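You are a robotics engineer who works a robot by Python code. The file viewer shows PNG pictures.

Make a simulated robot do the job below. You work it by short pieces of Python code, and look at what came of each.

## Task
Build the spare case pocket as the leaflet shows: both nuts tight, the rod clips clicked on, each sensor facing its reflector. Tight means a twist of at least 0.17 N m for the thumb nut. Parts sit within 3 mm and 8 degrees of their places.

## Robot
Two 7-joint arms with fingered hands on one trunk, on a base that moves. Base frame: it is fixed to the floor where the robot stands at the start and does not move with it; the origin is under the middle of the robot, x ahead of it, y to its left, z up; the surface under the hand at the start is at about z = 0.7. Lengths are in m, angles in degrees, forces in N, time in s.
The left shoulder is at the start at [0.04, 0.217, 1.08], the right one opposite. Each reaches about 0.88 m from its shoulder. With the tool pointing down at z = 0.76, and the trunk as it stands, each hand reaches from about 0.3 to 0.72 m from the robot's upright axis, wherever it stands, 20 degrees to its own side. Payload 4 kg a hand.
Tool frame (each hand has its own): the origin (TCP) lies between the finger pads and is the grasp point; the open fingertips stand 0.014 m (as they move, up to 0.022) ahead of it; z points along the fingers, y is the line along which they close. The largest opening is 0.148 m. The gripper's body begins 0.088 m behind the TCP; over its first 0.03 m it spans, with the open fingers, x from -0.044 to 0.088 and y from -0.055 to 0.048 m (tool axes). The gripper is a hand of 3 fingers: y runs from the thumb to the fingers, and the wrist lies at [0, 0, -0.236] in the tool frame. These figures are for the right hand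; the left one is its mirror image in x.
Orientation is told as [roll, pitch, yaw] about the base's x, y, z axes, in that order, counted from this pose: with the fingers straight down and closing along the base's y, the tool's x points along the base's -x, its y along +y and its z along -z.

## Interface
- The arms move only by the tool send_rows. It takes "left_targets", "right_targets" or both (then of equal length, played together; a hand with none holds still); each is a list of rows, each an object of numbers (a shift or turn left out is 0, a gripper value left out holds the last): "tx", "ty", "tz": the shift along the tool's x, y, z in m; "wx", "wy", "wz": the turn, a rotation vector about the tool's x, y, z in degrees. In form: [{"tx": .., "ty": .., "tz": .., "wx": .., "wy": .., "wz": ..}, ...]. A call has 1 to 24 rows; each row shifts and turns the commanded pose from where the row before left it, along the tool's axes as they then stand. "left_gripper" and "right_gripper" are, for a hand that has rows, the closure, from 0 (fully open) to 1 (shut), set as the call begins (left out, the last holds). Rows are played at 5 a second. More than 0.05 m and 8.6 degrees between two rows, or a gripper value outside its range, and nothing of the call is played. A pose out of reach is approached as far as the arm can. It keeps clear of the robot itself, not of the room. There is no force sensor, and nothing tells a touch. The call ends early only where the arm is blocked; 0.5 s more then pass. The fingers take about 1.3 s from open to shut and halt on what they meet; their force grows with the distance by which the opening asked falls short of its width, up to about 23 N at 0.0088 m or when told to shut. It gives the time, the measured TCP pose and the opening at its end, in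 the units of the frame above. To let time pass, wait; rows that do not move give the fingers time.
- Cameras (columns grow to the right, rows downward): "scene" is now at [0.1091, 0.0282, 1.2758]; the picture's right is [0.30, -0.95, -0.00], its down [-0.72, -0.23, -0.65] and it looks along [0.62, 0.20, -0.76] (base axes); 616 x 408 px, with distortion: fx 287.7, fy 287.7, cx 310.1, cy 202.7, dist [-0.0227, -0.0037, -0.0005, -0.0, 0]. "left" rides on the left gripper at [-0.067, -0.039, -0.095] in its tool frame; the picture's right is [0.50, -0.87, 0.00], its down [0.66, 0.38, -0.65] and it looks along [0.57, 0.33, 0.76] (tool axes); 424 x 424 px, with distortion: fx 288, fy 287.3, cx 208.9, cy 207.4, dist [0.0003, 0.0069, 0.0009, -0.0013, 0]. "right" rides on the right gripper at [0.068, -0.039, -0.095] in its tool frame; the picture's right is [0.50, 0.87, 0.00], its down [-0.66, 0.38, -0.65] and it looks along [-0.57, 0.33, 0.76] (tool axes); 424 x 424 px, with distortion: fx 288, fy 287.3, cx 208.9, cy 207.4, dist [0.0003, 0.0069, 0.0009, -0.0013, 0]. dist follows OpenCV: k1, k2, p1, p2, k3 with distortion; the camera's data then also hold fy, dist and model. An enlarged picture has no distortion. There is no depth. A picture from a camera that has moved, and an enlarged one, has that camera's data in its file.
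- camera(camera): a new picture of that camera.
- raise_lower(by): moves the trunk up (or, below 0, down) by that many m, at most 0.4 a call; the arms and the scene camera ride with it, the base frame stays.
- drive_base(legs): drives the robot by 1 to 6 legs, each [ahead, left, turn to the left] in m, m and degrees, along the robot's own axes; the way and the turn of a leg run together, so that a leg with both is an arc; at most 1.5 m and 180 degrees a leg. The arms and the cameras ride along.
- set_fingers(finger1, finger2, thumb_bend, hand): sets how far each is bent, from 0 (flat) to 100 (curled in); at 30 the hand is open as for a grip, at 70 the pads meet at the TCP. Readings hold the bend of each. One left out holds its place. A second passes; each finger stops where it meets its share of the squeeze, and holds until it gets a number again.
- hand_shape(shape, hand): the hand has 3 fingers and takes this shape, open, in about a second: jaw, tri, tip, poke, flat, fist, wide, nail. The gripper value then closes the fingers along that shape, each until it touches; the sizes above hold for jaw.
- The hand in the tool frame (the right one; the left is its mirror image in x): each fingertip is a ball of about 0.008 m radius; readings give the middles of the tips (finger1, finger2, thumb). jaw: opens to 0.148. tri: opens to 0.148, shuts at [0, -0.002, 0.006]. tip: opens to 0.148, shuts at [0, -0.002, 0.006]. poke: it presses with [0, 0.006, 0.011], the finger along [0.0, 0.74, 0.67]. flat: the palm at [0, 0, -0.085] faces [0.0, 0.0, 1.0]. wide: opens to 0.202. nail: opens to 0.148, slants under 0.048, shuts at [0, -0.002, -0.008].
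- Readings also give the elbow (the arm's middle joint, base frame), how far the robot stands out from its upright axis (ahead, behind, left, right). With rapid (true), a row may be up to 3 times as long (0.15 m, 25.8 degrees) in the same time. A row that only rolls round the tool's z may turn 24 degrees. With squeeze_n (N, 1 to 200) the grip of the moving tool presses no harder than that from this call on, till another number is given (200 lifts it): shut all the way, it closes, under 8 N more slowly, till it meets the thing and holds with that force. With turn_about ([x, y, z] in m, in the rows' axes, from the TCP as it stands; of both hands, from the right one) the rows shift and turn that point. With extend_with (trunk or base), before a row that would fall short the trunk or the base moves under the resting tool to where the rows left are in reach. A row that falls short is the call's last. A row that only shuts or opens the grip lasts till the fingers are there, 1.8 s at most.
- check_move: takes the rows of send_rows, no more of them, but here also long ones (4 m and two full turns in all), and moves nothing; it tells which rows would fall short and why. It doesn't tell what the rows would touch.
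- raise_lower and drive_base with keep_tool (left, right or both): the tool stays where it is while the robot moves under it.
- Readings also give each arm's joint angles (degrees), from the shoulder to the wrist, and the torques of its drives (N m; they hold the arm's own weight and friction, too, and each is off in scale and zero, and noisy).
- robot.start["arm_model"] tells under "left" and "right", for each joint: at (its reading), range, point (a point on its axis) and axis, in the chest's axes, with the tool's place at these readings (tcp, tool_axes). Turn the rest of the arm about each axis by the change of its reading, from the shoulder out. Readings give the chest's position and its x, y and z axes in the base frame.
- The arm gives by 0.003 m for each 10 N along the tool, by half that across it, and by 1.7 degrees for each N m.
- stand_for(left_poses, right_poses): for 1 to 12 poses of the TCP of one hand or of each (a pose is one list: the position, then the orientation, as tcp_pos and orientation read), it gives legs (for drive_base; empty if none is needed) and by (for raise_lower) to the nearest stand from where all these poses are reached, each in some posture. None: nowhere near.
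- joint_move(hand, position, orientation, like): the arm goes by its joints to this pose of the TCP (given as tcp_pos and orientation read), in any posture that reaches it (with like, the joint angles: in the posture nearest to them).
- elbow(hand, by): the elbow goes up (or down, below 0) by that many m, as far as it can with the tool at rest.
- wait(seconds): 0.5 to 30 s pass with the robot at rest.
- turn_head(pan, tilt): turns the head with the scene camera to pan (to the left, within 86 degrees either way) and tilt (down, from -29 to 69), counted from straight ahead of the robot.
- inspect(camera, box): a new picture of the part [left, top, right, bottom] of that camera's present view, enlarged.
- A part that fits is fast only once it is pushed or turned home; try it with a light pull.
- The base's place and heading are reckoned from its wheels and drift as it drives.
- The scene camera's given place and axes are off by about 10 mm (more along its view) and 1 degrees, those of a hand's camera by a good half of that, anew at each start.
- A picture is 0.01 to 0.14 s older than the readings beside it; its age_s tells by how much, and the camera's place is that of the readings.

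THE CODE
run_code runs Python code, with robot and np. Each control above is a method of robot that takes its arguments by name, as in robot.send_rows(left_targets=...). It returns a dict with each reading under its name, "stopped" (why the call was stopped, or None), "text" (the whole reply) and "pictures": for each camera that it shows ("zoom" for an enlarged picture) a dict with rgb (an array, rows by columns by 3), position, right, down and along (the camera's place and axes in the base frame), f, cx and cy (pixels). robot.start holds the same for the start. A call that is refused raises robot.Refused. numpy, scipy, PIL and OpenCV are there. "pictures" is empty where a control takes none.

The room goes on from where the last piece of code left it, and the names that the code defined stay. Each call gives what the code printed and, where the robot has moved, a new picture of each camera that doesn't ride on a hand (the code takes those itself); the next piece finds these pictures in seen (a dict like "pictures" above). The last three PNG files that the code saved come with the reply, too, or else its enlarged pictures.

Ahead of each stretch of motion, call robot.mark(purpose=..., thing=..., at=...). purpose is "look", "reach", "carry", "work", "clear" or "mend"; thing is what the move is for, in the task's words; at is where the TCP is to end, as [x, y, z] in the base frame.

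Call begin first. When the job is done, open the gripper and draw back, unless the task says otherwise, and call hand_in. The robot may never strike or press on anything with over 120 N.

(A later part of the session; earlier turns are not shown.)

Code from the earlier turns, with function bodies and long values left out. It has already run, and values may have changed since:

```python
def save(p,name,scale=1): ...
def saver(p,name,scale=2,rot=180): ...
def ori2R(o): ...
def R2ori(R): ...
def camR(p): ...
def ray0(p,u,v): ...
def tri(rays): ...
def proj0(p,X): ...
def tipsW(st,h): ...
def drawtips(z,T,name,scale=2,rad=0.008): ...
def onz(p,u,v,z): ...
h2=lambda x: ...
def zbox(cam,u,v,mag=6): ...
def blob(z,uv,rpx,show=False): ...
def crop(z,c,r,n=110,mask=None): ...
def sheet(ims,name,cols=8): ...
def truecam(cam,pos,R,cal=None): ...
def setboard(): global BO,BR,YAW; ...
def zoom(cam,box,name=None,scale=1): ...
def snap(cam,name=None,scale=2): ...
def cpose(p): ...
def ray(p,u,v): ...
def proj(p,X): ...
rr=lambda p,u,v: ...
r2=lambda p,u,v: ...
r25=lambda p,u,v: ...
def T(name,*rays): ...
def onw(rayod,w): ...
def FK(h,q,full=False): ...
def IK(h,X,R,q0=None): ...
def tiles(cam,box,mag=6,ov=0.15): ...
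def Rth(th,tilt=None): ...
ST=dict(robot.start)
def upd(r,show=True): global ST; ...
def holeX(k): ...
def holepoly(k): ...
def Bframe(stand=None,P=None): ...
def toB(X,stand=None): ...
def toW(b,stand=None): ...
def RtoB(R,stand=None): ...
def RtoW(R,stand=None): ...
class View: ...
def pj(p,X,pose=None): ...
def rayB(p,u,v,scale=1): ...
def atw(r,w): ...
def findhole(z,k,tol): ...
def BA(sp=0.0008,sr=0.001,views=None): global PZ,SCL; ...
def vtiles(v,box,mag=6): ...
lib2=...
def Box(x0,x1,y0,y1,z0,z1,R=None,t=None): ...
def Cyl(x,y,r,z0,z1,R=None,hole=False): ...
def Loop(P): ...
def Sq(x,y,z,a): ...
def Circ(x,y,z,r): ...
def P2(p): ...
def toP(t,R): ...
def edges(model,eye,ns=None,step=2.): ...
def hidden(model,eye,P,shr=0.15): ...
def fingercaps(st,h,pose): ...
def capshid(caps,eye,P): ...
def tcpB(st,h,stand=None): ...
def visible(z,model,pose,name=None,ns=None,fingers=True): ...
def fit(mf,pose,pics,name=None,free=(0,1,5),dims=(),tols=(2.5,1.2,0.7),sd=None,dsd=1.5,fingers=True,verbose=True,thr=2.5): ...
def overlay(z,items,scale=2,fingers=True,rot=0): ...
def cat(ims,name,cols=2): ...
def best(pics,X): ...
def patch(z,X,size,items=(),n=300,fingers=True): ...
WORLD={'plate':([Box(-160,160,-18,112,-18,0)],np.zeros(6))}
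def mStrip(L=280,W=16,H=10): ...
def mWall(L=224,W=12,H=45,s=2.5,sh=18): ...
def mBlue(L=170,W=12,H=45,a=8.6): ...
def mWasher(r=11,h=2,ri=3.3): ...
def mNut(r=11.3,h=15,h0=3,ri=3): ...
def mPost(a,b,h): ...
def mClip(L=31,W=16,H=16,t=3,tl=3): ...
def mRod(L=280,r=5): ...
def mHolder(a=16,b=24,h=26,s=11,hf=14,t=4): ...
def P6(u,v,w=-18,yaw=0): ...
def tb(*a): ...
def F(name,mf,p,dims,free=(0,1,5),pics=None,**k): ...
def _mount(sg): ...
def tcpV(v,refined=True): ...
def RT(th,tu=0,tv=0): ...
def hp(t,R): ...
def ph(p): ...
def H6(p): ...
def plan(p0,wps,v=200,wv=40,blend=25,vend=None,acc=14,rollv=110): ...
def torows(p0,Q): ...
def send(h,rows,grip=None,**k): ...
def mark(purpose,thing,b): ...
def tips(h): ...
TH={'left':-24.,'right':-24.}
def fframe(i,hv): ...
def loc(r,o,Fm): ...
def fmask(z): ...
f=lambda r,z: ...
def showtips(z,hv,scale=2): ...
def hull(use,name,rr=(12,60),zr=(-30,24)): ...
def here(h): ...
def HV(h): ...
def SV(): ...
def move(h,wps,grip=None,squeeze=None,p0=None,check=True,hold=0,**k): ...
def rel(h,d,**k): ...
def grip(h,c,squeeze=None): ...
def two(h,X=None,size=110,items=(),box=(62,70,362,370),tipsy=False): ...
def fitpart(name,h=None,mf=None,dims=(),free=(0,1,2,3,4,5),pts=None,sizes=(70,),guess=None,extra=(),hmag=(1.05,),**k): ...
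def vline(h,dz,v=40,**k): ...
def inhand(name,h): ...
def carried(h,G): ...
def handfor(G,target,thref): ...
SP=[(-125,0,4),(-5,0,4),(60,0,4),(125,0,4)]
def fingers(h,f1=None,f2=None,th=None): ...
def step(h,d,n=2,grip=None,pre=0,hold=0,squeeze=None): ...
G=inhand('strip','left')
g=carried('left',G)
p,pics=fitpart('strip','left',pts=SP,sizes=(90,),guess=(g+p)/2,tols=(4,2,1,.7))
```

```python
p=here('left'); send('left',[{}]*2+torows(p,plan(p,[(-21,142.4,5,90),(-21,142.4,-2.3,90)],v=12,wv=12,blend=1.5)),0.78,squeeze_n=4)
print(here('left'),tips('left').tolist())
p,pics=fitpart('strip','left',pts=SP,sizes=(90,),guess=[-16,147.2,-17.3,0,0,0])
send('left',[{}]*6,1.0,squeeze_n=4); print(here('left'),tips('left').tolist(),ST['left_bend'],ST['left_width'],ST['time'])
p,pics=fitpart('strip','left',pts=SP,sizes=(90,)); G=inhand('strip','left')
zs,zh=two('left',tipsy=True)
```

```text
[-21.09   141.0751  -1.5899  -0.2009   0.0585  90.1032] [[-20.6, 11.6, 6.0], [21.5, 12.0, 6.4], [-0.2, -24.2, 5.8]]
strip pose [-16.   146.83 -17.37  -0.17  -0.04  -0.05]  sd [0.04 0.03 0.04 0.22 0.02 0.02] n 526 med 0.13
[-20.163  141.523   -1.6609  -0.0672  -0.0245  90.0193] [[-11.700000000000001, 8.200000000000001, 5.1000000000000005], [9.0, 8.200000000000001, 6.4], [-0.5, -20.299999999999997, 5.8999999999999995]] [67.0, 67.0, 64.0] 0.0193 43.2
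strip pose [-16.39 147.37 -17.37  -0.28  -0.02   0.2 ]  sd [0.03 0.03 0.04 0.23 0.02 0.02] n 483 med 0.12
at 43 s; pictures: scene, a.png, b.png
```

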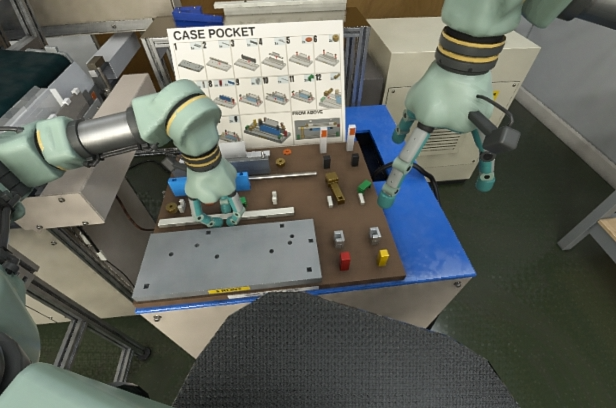

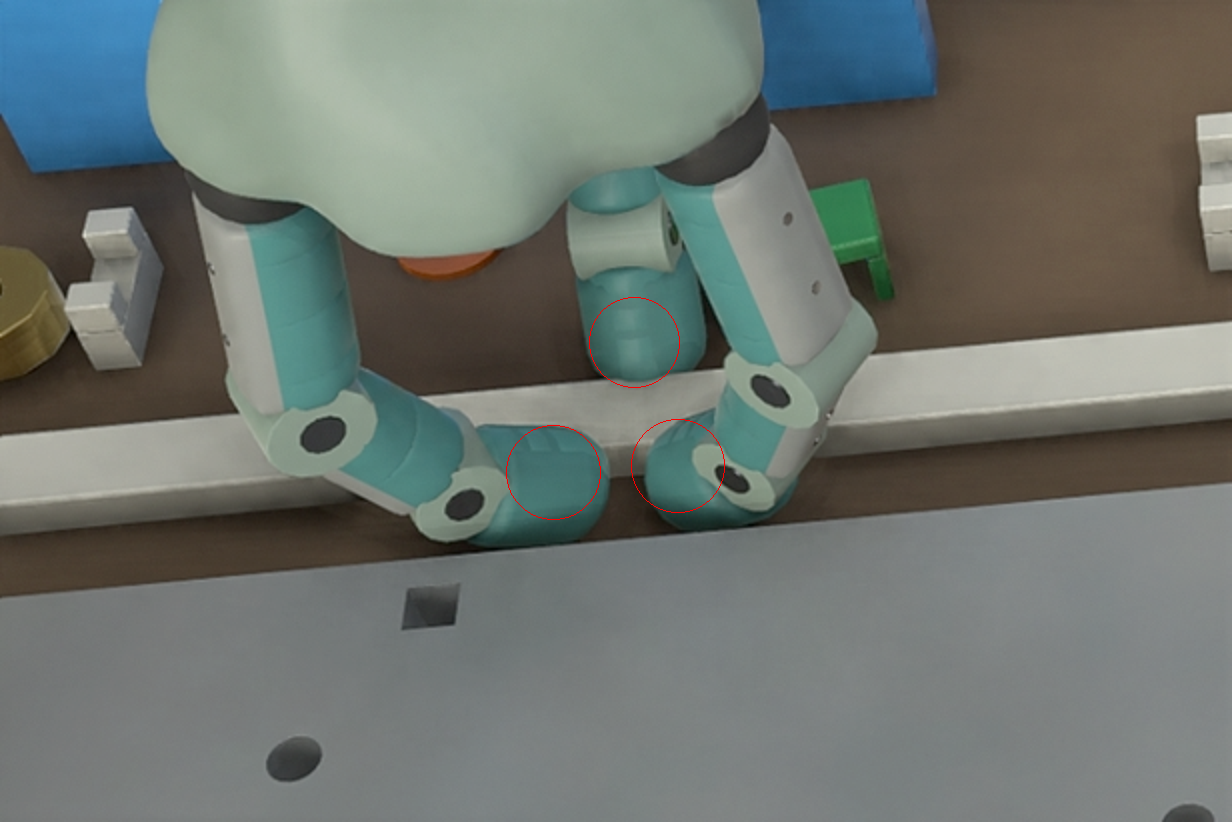

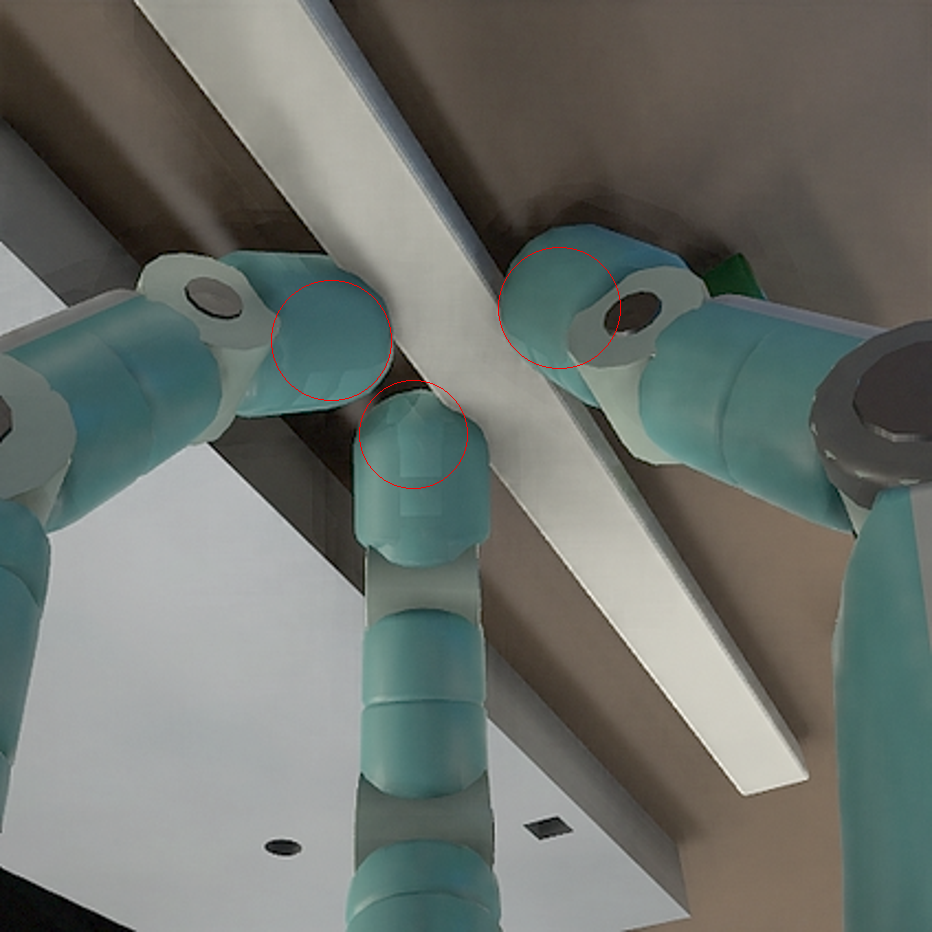

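```python
step('left',(0,0,8),n=3); print(tips('left').tolist())
g=carried('left',G); print('expected',g)
zs,zh=two('left',size=150)
p,pics=fitpart('strip','left',pts=SP,sizes=(90,),guess=(g*2+p)/3,tols=(4,2,1,.7))
```

```text
left step [0. 0. 8. 0. 0. 0.] at [-20.73 141.15   4.88  -0.21   0.07  90.  ] moved [-0.57 -0.38  6.54 -0.14  0.09 -0.02] width 18.7 t 44.2
[[-10.9, 8.6, 4.0], [9.6, 8.1, 5.2], [-0.5, -20.299999999999997, 5.8999999999999995]]
expected [-16.9886 146.9561 -10.8491  -0.4246   0.0718   0.1768]
strip pose [-16.5  147.3  -11.28   0.46  -2.52   0.19]  sd [0.03 0.03 0.04 0.22 0.02 0.02] n 485 med 0.11
at 44 s; pictures: scene, a.png, b.png
```

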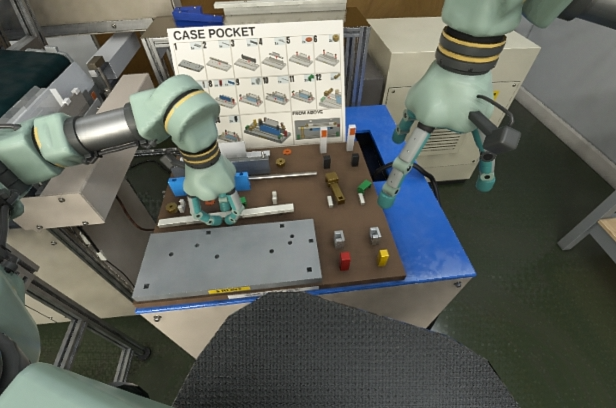

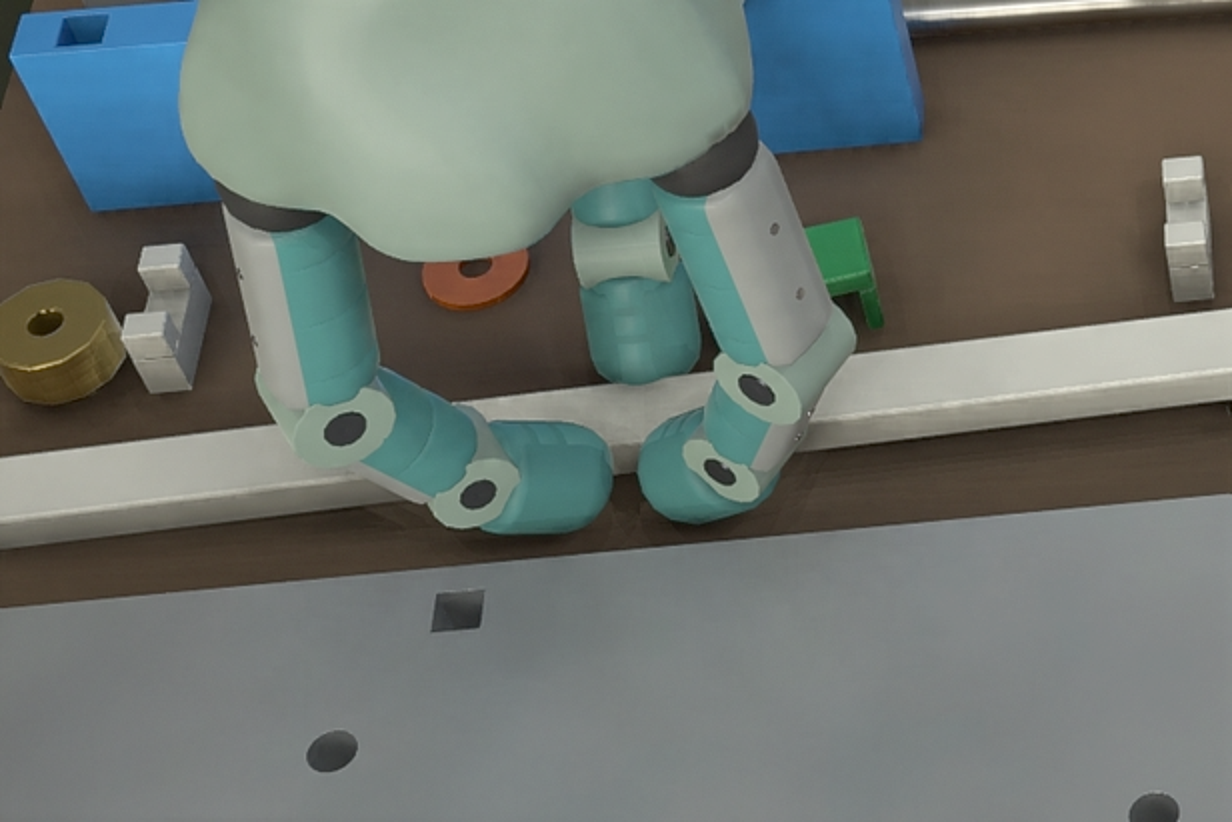

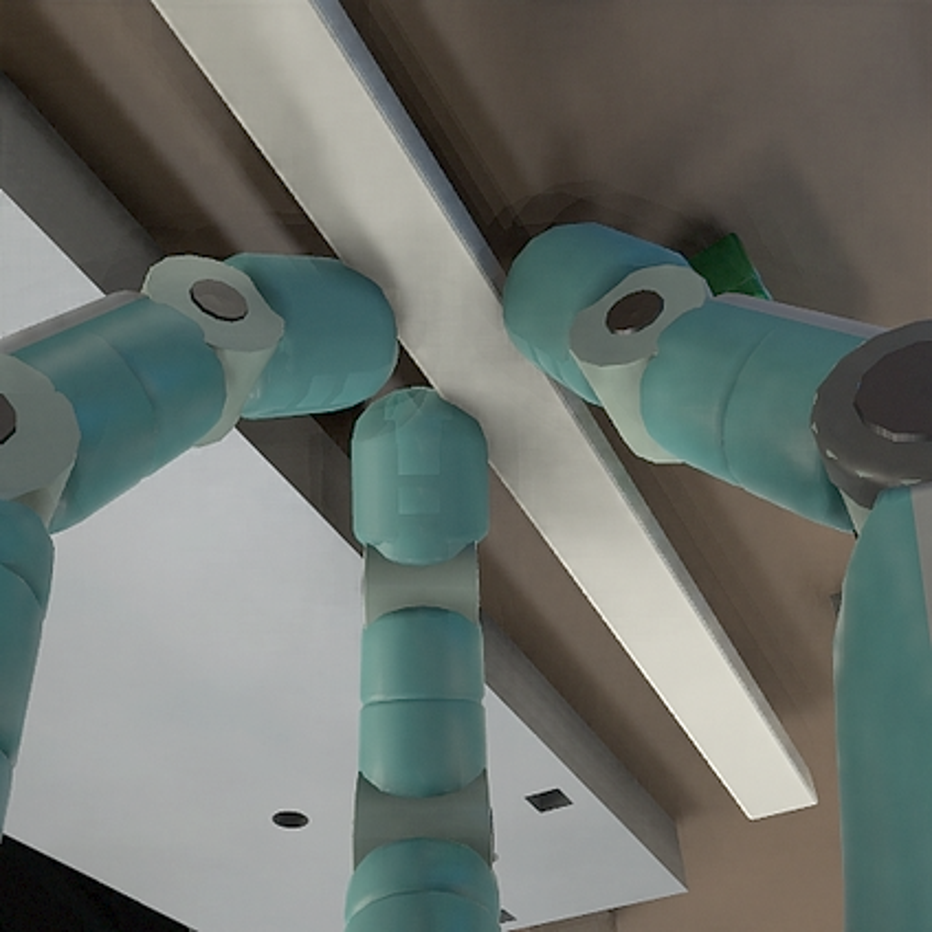

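```python
G=inhand('strip','left')
step('left',(0,0,12),n=4); print(tips('left').tolist())
g=carried('left',G); print('expected',g)
p,pics=fitpart('strip','left',pts=SP,sizes=(90,),guess=g,tols=(6,3,1.5,.7))
sv=SV(); t,R=P2(p); it=[('strip',*WORLD['strip'])]
cat([overlay(sv.span(t+R@[s*110,0,-4],60),it,1) for s in (-1,1)],'a.png')
overlay(HV('left').full,it,2).save('b.png')
```

```text
left step [ 0.  0. 12.  0.  0.  0.] at [-21.19 141.63  16.58  -0.22   0.04  90.07] moved [-0.46  0.48 11.7  -0.01 -0.02  0.08] width 18.2 t 45.3
[[-9.799999999999999, 8.5, 4.8], [7.9, 6.8999999999999995, 4.8], [0.1, -19.0, 6.5]]
expected [-16.9578 147.7852   0.424    0.4596  -2.5385   0.2672]
strip pose [-16.81 149.32  -0.64  14.41  -3.8    1.76]  sd [0.04 0.04 0.05 0.26 0.04 0.02] n 390 med 0.19
at 45 s; pictures: scene, a.png, b.png
```

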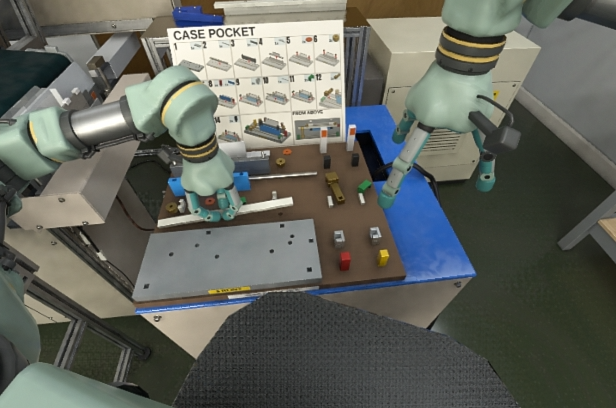

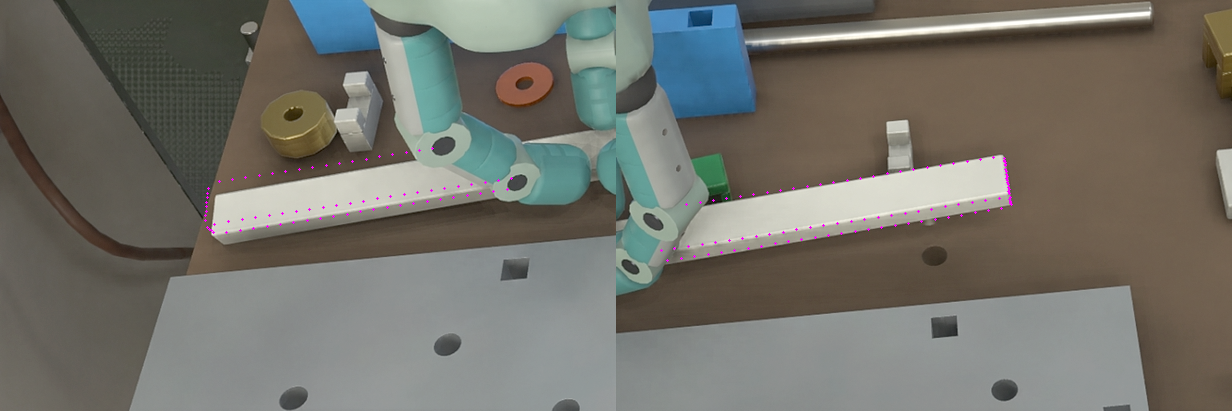

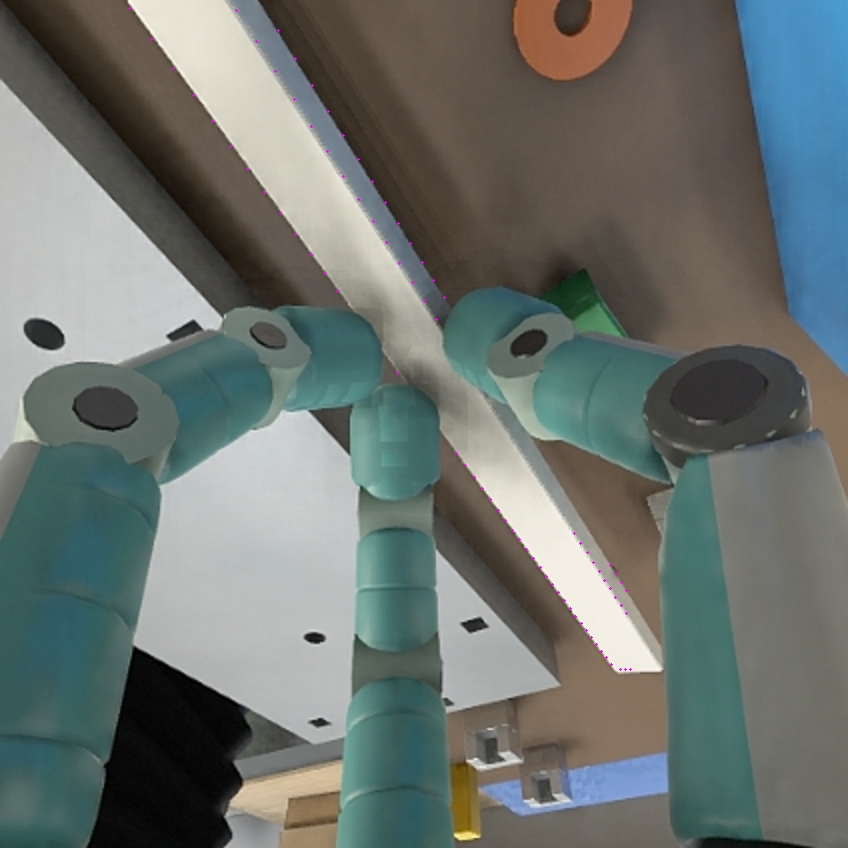

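```python
p,pics=fitpart('strip','left',pts=SP,sizes=(90,),guess=[-16.8,147.3,-1,3,-6,1],tols=(4,2,1,.7))
t,R=P2(p); it=[('strip',*WORLD['strip'])]; print('pegs',[np.round(t+R@[s*110,0,0],1) for s in (-1,1)])
zz=[sv.span(t+R@[s*110,0,-4],60) for s in (-1,1)]
cat([patch(z,t+R@[s*110,0,-4],80,it,600) for z,s in zip(zz,(-1,1))],'a.png')
print('tray hole',atw(rayB(zz[1],*np.unravel_index(0,(1,1))),-18) if 0 else '')
```

```text
strip pose [-16.59 148.74  -2.34  13.15  -4.91   2.14]  sd [0.04 0.04 0.04 0.24 0.03 0.02] n 475 med 0.12
pegs [array([-126.1,  145.8,  -12.6]), array([ 92.9, 151.7,   7.9])]
tray hole
at 45 s; pictures: a.png
```

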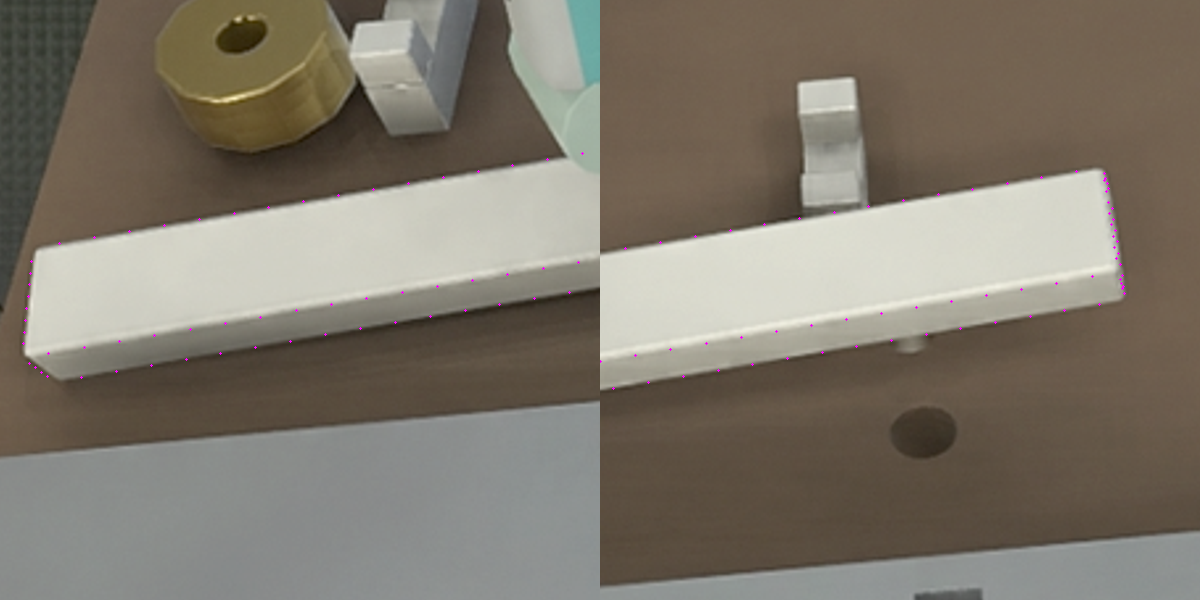

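```python
p0=here('left'); G=inhand('strip','left')
move('left',[p0+[0,2.6,-2,0,0,1.5],p0+[0,2.6,-9,0,0,1.5]],v=15,wv=8,blend=1.5); print(tips('left').tolist())
g=carried('left',G); g[4]=-3; g[3]=6; print('expected',g)
p,pics=fitpart('strip','left',pts=SP,sizes=(90,),guess=g,tols=(4,2,1,.7))
t,R=P2(p); it=[('strip',*WORLD['strip'])]; print('pegs',[np.round(t+R@[s*110,0,0],1) for s in (-1,1)]); sv=SV()
zz=[sv.span(t+R@[s*110,0,-4],60) for s in (-1,1)]
cat([patch(z,t+R@[s*110,0,-4],80,it,600) for z,s in zip(zz,(-1,1))],'a.png')
```

```text
left rows 4 at [-20.59 143.55   9.24  -0.45  -0.01  91.5 ] err [ 0.6  -0.67  1.66 -0.23 -0.06 -0.07] holes 3 width 18.8 t 46.4
[[-9.799999999999999, 8.5, 4.8], [6.3, 7.0, 3.8], [0.1, -19.0, 6.5]]
expected [-16.1524 150.7095  -9.7077   6.      -3.       3.5879]
strip pose [-16.7  150.31  -8.85  13.24  -1.4    2.59]  sd [0.03 0.03 0.04 0.22 0.02 0.02] n 503 med 0.11
pegs [array([-126.5,  145.8,  -12.6]), array([ 93.1, 154.8,  -5. ])]
at 46 s; pictures: scene, a.png
```

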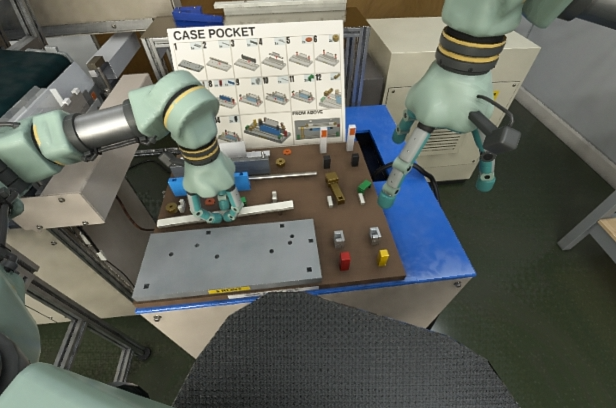

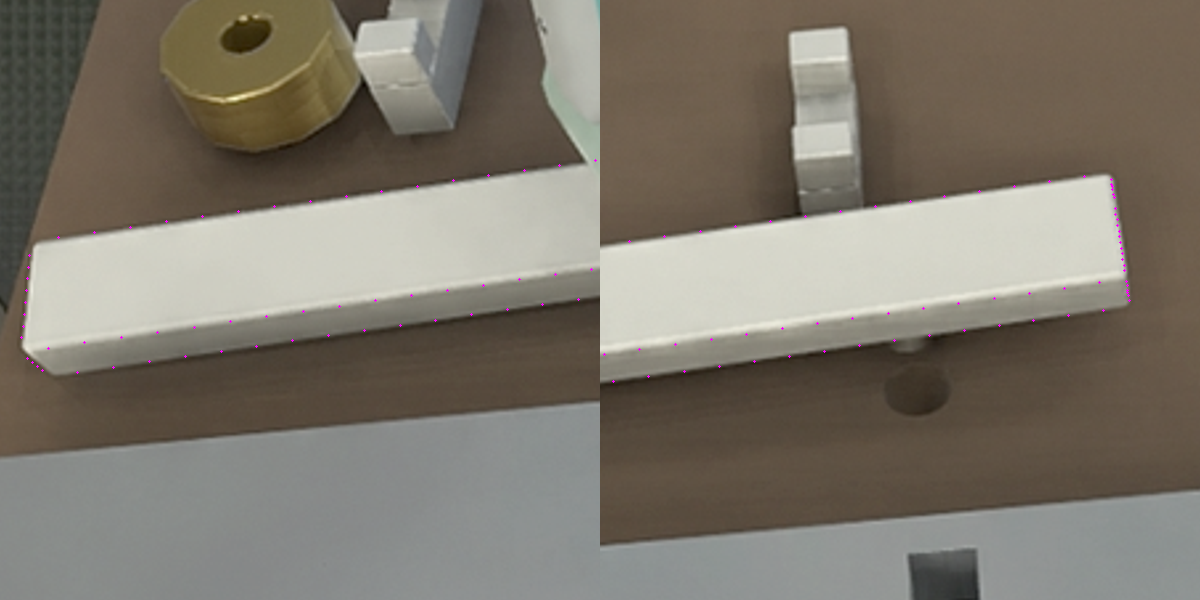

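```python
send('left',[{}]*3,0.75,squeeze_n=8); print(here('left'),tips('left').tolist())
zs,zh=two('left',size=150)
p,pics=fitpart('strip','left',pts=SP,sizes=(90,),guess=[-16.3,151.5,-10.5,5,-2.5,2.6],tols=(5,3,1.5,.7),sd=[2,2,2,8,2,2])
t,R=P2(p); it=[('strip',*WORLD['strip'])]; print('pegs',[np.round(t+R@[s*110,0,0],1) for s in (-1,1)]); sv=SV()
zz=[sv.span(t+R@[s*110,0,-4],60) for s in (-1,1)]
cat([patch(z,t+R@[s*110,0,-4],80,it,600) for z,s in zip(zz,(-1,1))],'c.png')
```

```text
[-20.9526 143.6141   8.0957  -0.4615  -0.0003  91.5314] [[-22.3, 12.5, 5.0], [22.9, 13.299999999999999, 6.0], [-0.2, -26.9, 5.8]]
strip pose [-16.67 152.04 -10.63   0.46  -2.79   2.69]  sd [0.03 0.03 0.04 0.21 0.02 0.02] n 545 med 0.11
pegs [array([-126.4,  146.9,  -16. ]), array([ 93.1, 157.2,  -5.2])]
at 48 s; pictures: scene, a.png, b.png, c.png
```

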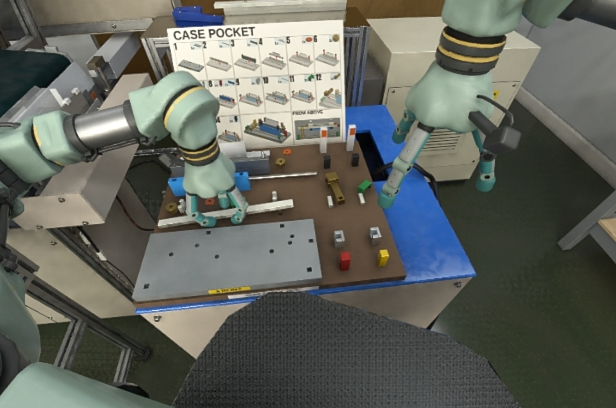

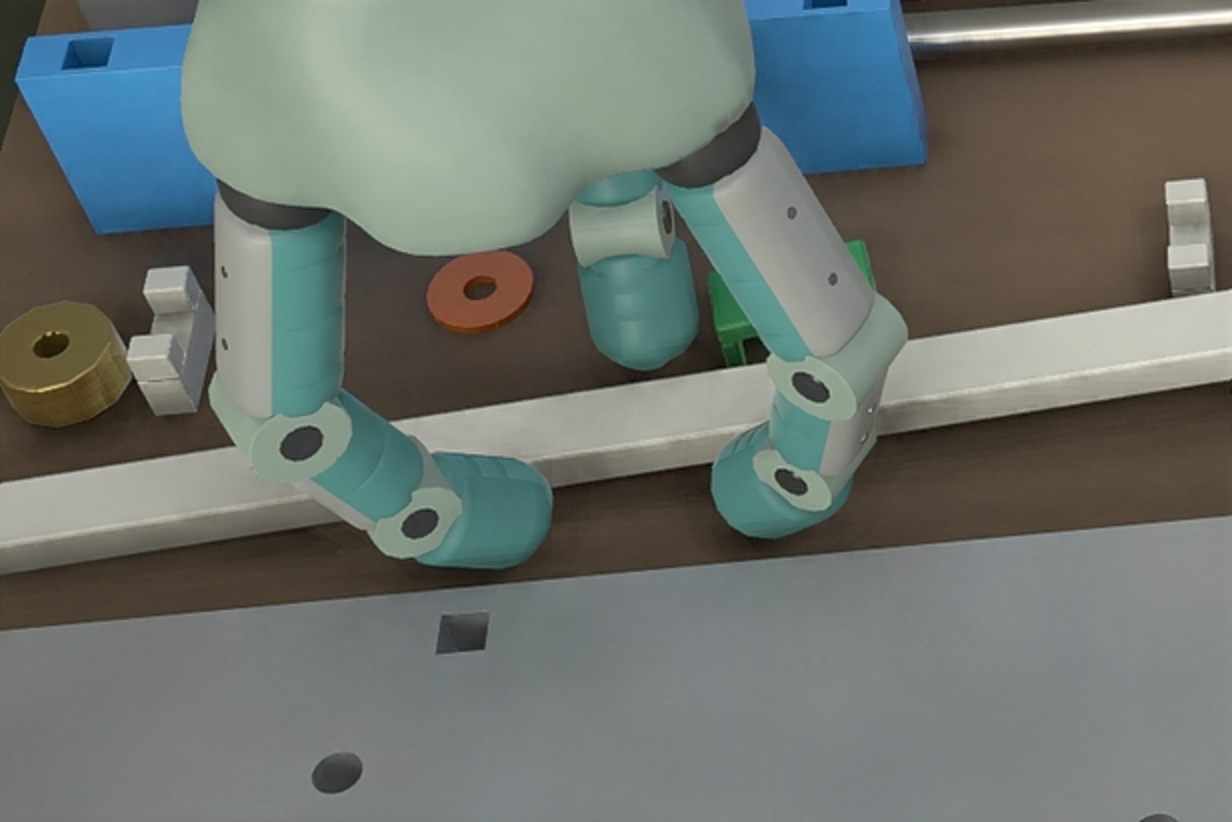

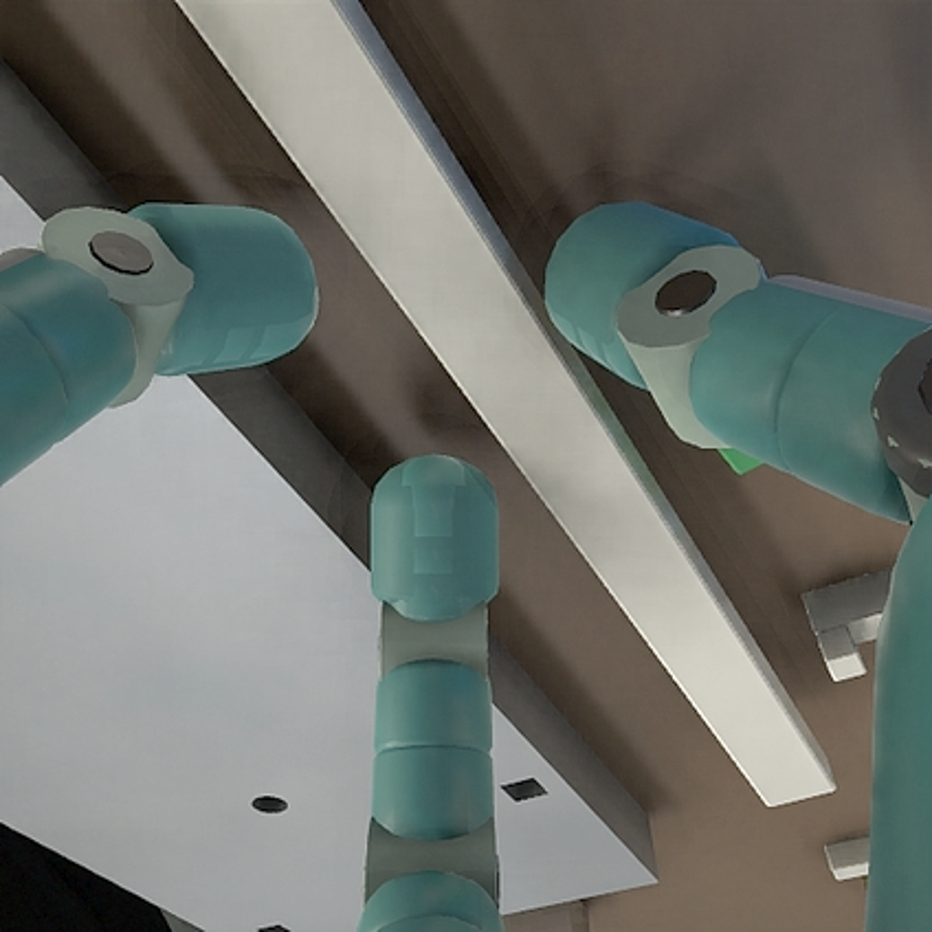

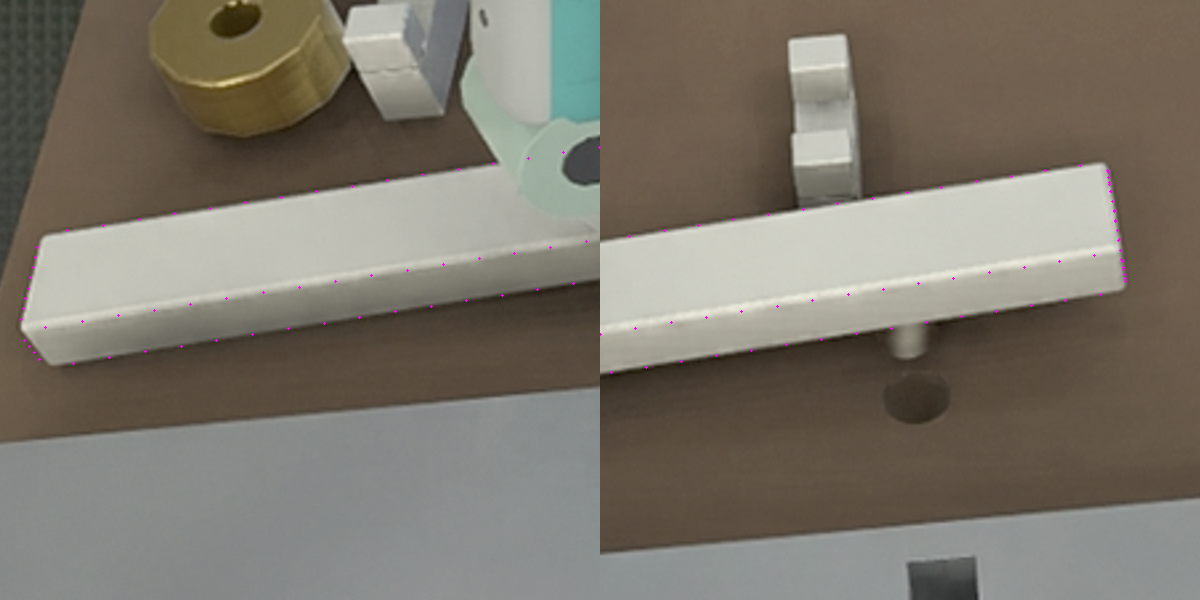

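```python
move('left',[(-20.3,147.5,6,1,-1,92),(-20,149.5,0.6,3,-2.8,92.7)],v=15,wv=10,blend=3)
fingers('left',th=70); 
send('left',[{}]*2); print(here('left'),tips('left').tolist(),ST['left_bend'])
p,pics=fitpart('strip','left',pts=SP,sizes=(90,),tols=(4,2,1,.7),sd=[2,2,2,8,2,2]); G=inhand('strip','left')
zs,zh=two('left',tipsy=True)
```

```text
left rows 4 at [-20.31 148.87   0.27   3.08  -2.74  92.6 ] err [-0.31 -0.63 -0.33  0.08  0.06 -0.1 ] holes 2 width 37.3 t 49.3
left fingers at [-20.29 148.76   0.12   3.11  -2.73  92.59] tips [[-21.3, 14.3, 5.8], [23.1, 14.3, 6.3], [-0.4, -15.4, 8.0]] [60.0, 60.0, 69.0] t 50.7
[-20.3238 148.8106  -0.0426   3.1031  -2.7277  92.5307] [[-23.3, 15.5, 6.4], [22.8, 17.9, 6.4], [-0.2, -11.2, 6.4]] [59.0, 59.0, 69.0]
strip pose [-16.97 150.9  -11.13   5.01   0.24   4.31]  sd [0.06 0.07 0.07 0.58 0.06 0.03] n 179 med 0.31
at 51 s; pictures: scene, a.png, b.png
```

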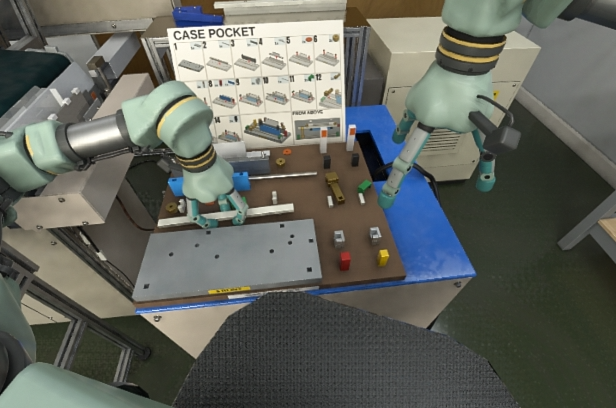

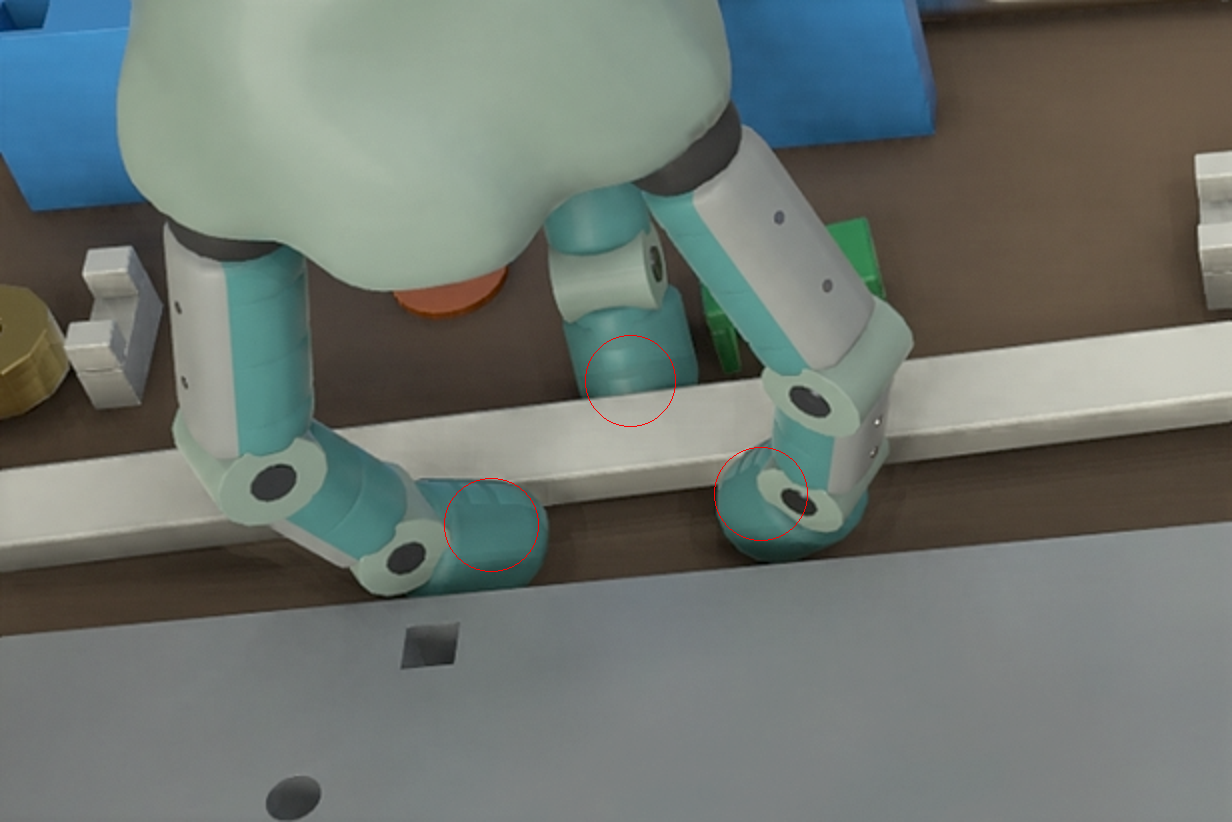

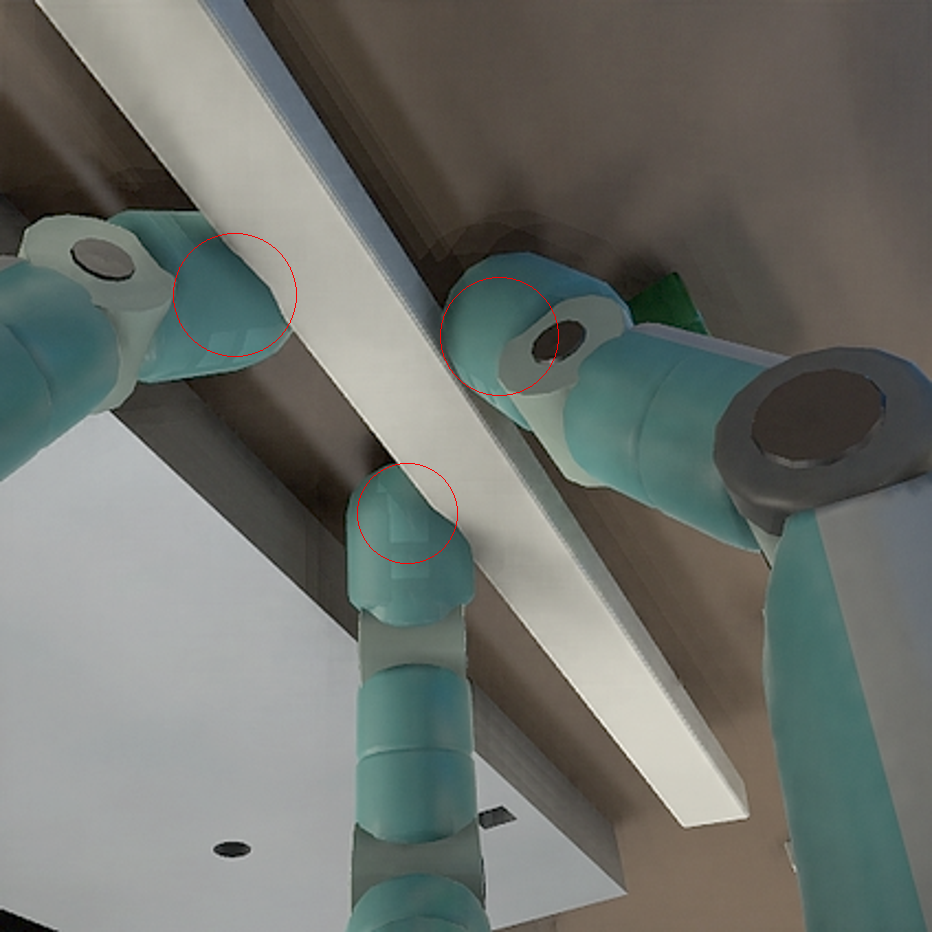

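```python
import time
lib2=lib2.replace("    if verbose: print(name,'pose'","    global LASTQ; LASTQ=float((np.exp(-.5*(e/.25)**2)*wt).sum())\n    if verbose: print(name,'pose'")
exec(lib2)
def getpics(name,h,pts,sizes,p):
    t,R=P2(p); pics=[]; sv=SV()
    for q in pts:
        X=t+R@np.array(q,float); pics.append(sv.span(X,sizes[0]))
        for hh in ([h] if isinstance(h,str) else (h or [])):
            hv=HV(hh); o,Rc=hv.pose(); u,v=pj(hv.full,X)[0]
            if ((X-o)@Rc)[2]>30 and 10<u<414 and 10<v<414: pics.append(hv.span(X,sizes[-1]))
    return pics
def fitms(name,h,guess,spread,pts=((0,0,8),),sizes=(70,),n=8,free=(0,1,2,3,4,5),pics=None,tols=(3,1.5,.7),sd=(3,3,3,6,3,3),**k):
    m=WORLD[name][0]; guess=np.array(guess,float); pics=pics or getpics(name,h,pts,sizes,guess); rg=np.random.default_rng(0); out=[]
    for i in range(n):
        g=guess+(rg.uniform(-1,1,6)*spread if i else 0); p,_=fit(m,g,pics,name,free=free,tols=tols,sd=sd,verbose=False,**k); out.append((LASTQ,p))
    out.sort(key=lambda a:-a[0]); print('scores',[round(o[0]) for o in out])
    p,_=fit(m,out[0][1],pics,name,free=free,tols=(1,.6),sd=sd,**k); WORLD[name]=(m,p); return p,pics
t0=time.time(); p,pics=fitms('strip','left',[-16.7,147.8,-9.5,3,-3,0.5],np.array([0,1.5,1.5,4,.7,.7]),SP,(90,)); print(time.time()-t0)
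G=inhand('strip','left'); t,R=P2(p); print('pegs',[np.round(t+R@[s*110,0,0],1) for s in (-1,1)])
cat([overlay(z,[('strip',*WORLD['strip'])],1) for z in pics],'a.png',3)
```

```text
scores [1670, 1666, 1662, 1662, 1652, 1651, 1650, 890]
strip pose [-16.6  146.82 -10.27   7.28  -2.47   0.34]  sd [0.03 0.04 0.04 0.23 0.02 0.02] n 540 med 0.13
17.667216539382935
pegs [array([-126.5,  146.5,  -15.1]), array([ 93.3, 147.2,  -5.5])]
at 51 s; pictures: a.png
```

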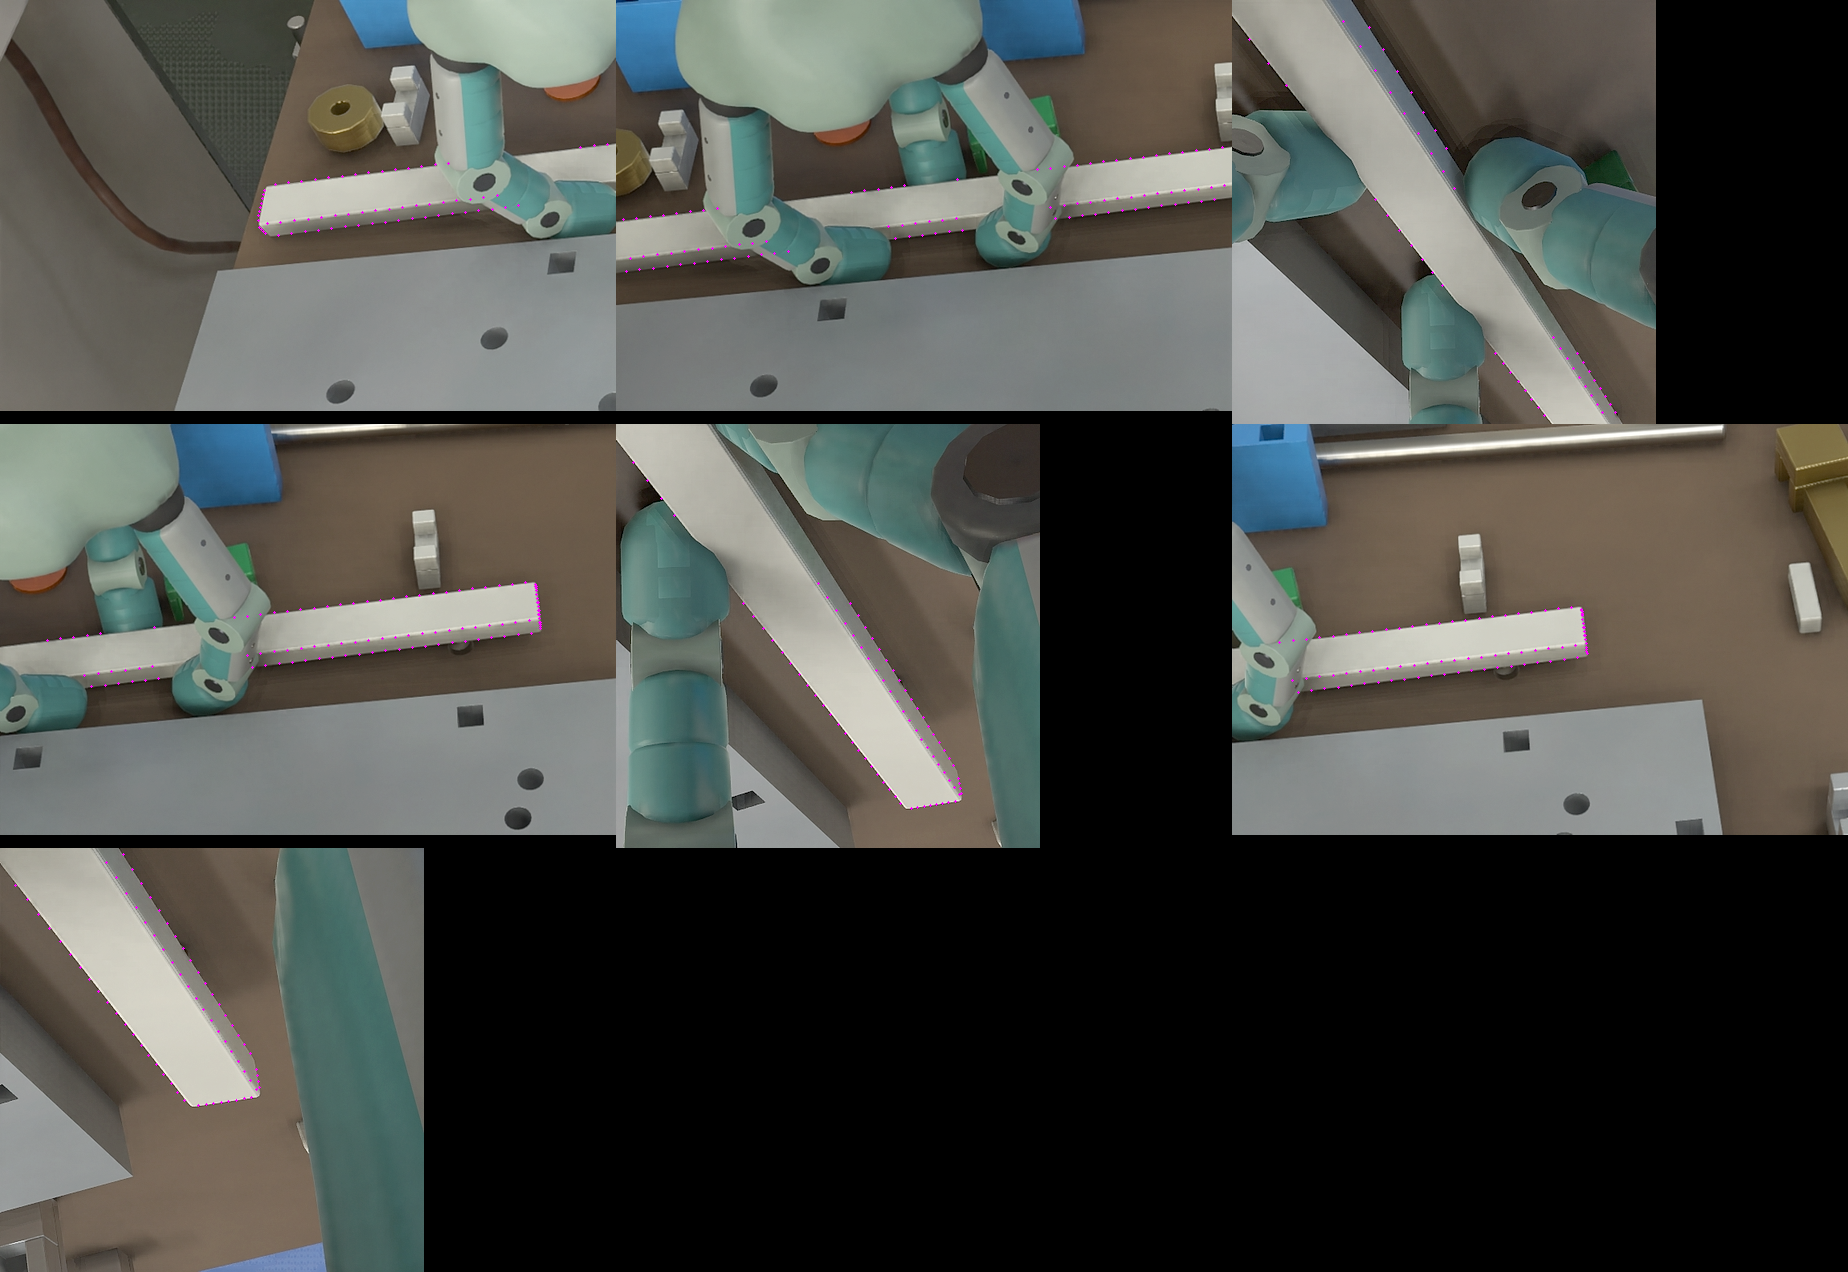

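```python
mark('carry','the strip (step 2)',(-4,62,28))
p0=here('left')
move('left',[p0+[0.4,1.0,0.3,-1.5,0,-2.2],p0+[0.4,1.2,12,-4,2.5,-2.2],p0+[0.4,1.2,31,-4,2.5,-2.2]],v=25,wv=8,blend=(0.3,4)); print(tips('left').tolist())
g=carried('left',G); g[5]+=2; print('expected',g)
p,pics=fitms('strip','left',g,np.array([0,1.5,1.5,4,1.5,1.]),SP,(90,),n=5)
t,R=P2(p); print('pegs',[np.round(t+R@[s*110,0,0],1) for s in (-1,1)]); sv=SV(); it=[('strip',*WORLD['strip'])]
zz=[sv.span(t+R@[s*110,0,-4],60) for s in (-1,1)]
cat([patch(z,t+R@[s*110,0,-4],80,it,600) for z,s in zip(zz,(-1,1))],'a.png')
```

```text
left rows 9 at [-20.31 150.76  31.28  -0.81  -0.45  90.38] err [-0.39  0.74  0.32  0.09 -0.22  0.05] holes 4 width 20.8 t 53.4
[[-22.5, 17.8, 5.8999999999999995], [22.8, 17.9, 6.4], [0.1, -9.799999999999999, 6.3]]
expected [-17.0964 147.9411  21.0766   3.3737  -0.3554   0.1019]
scores [1759, 1758, 1755, 1698, 1614]
strip pose [-16.55 147.13  20.86   5.88  -0.37   0.14]  sd [0.03 0.03 0.03 0.21 0.02 0.02] n 533 med 0.10
pegs [array([-126.5,  146.9,   20.1]), array([ 93.4, 147.4,  21.6])]
at 53 s; pictures: scene, a.png
```

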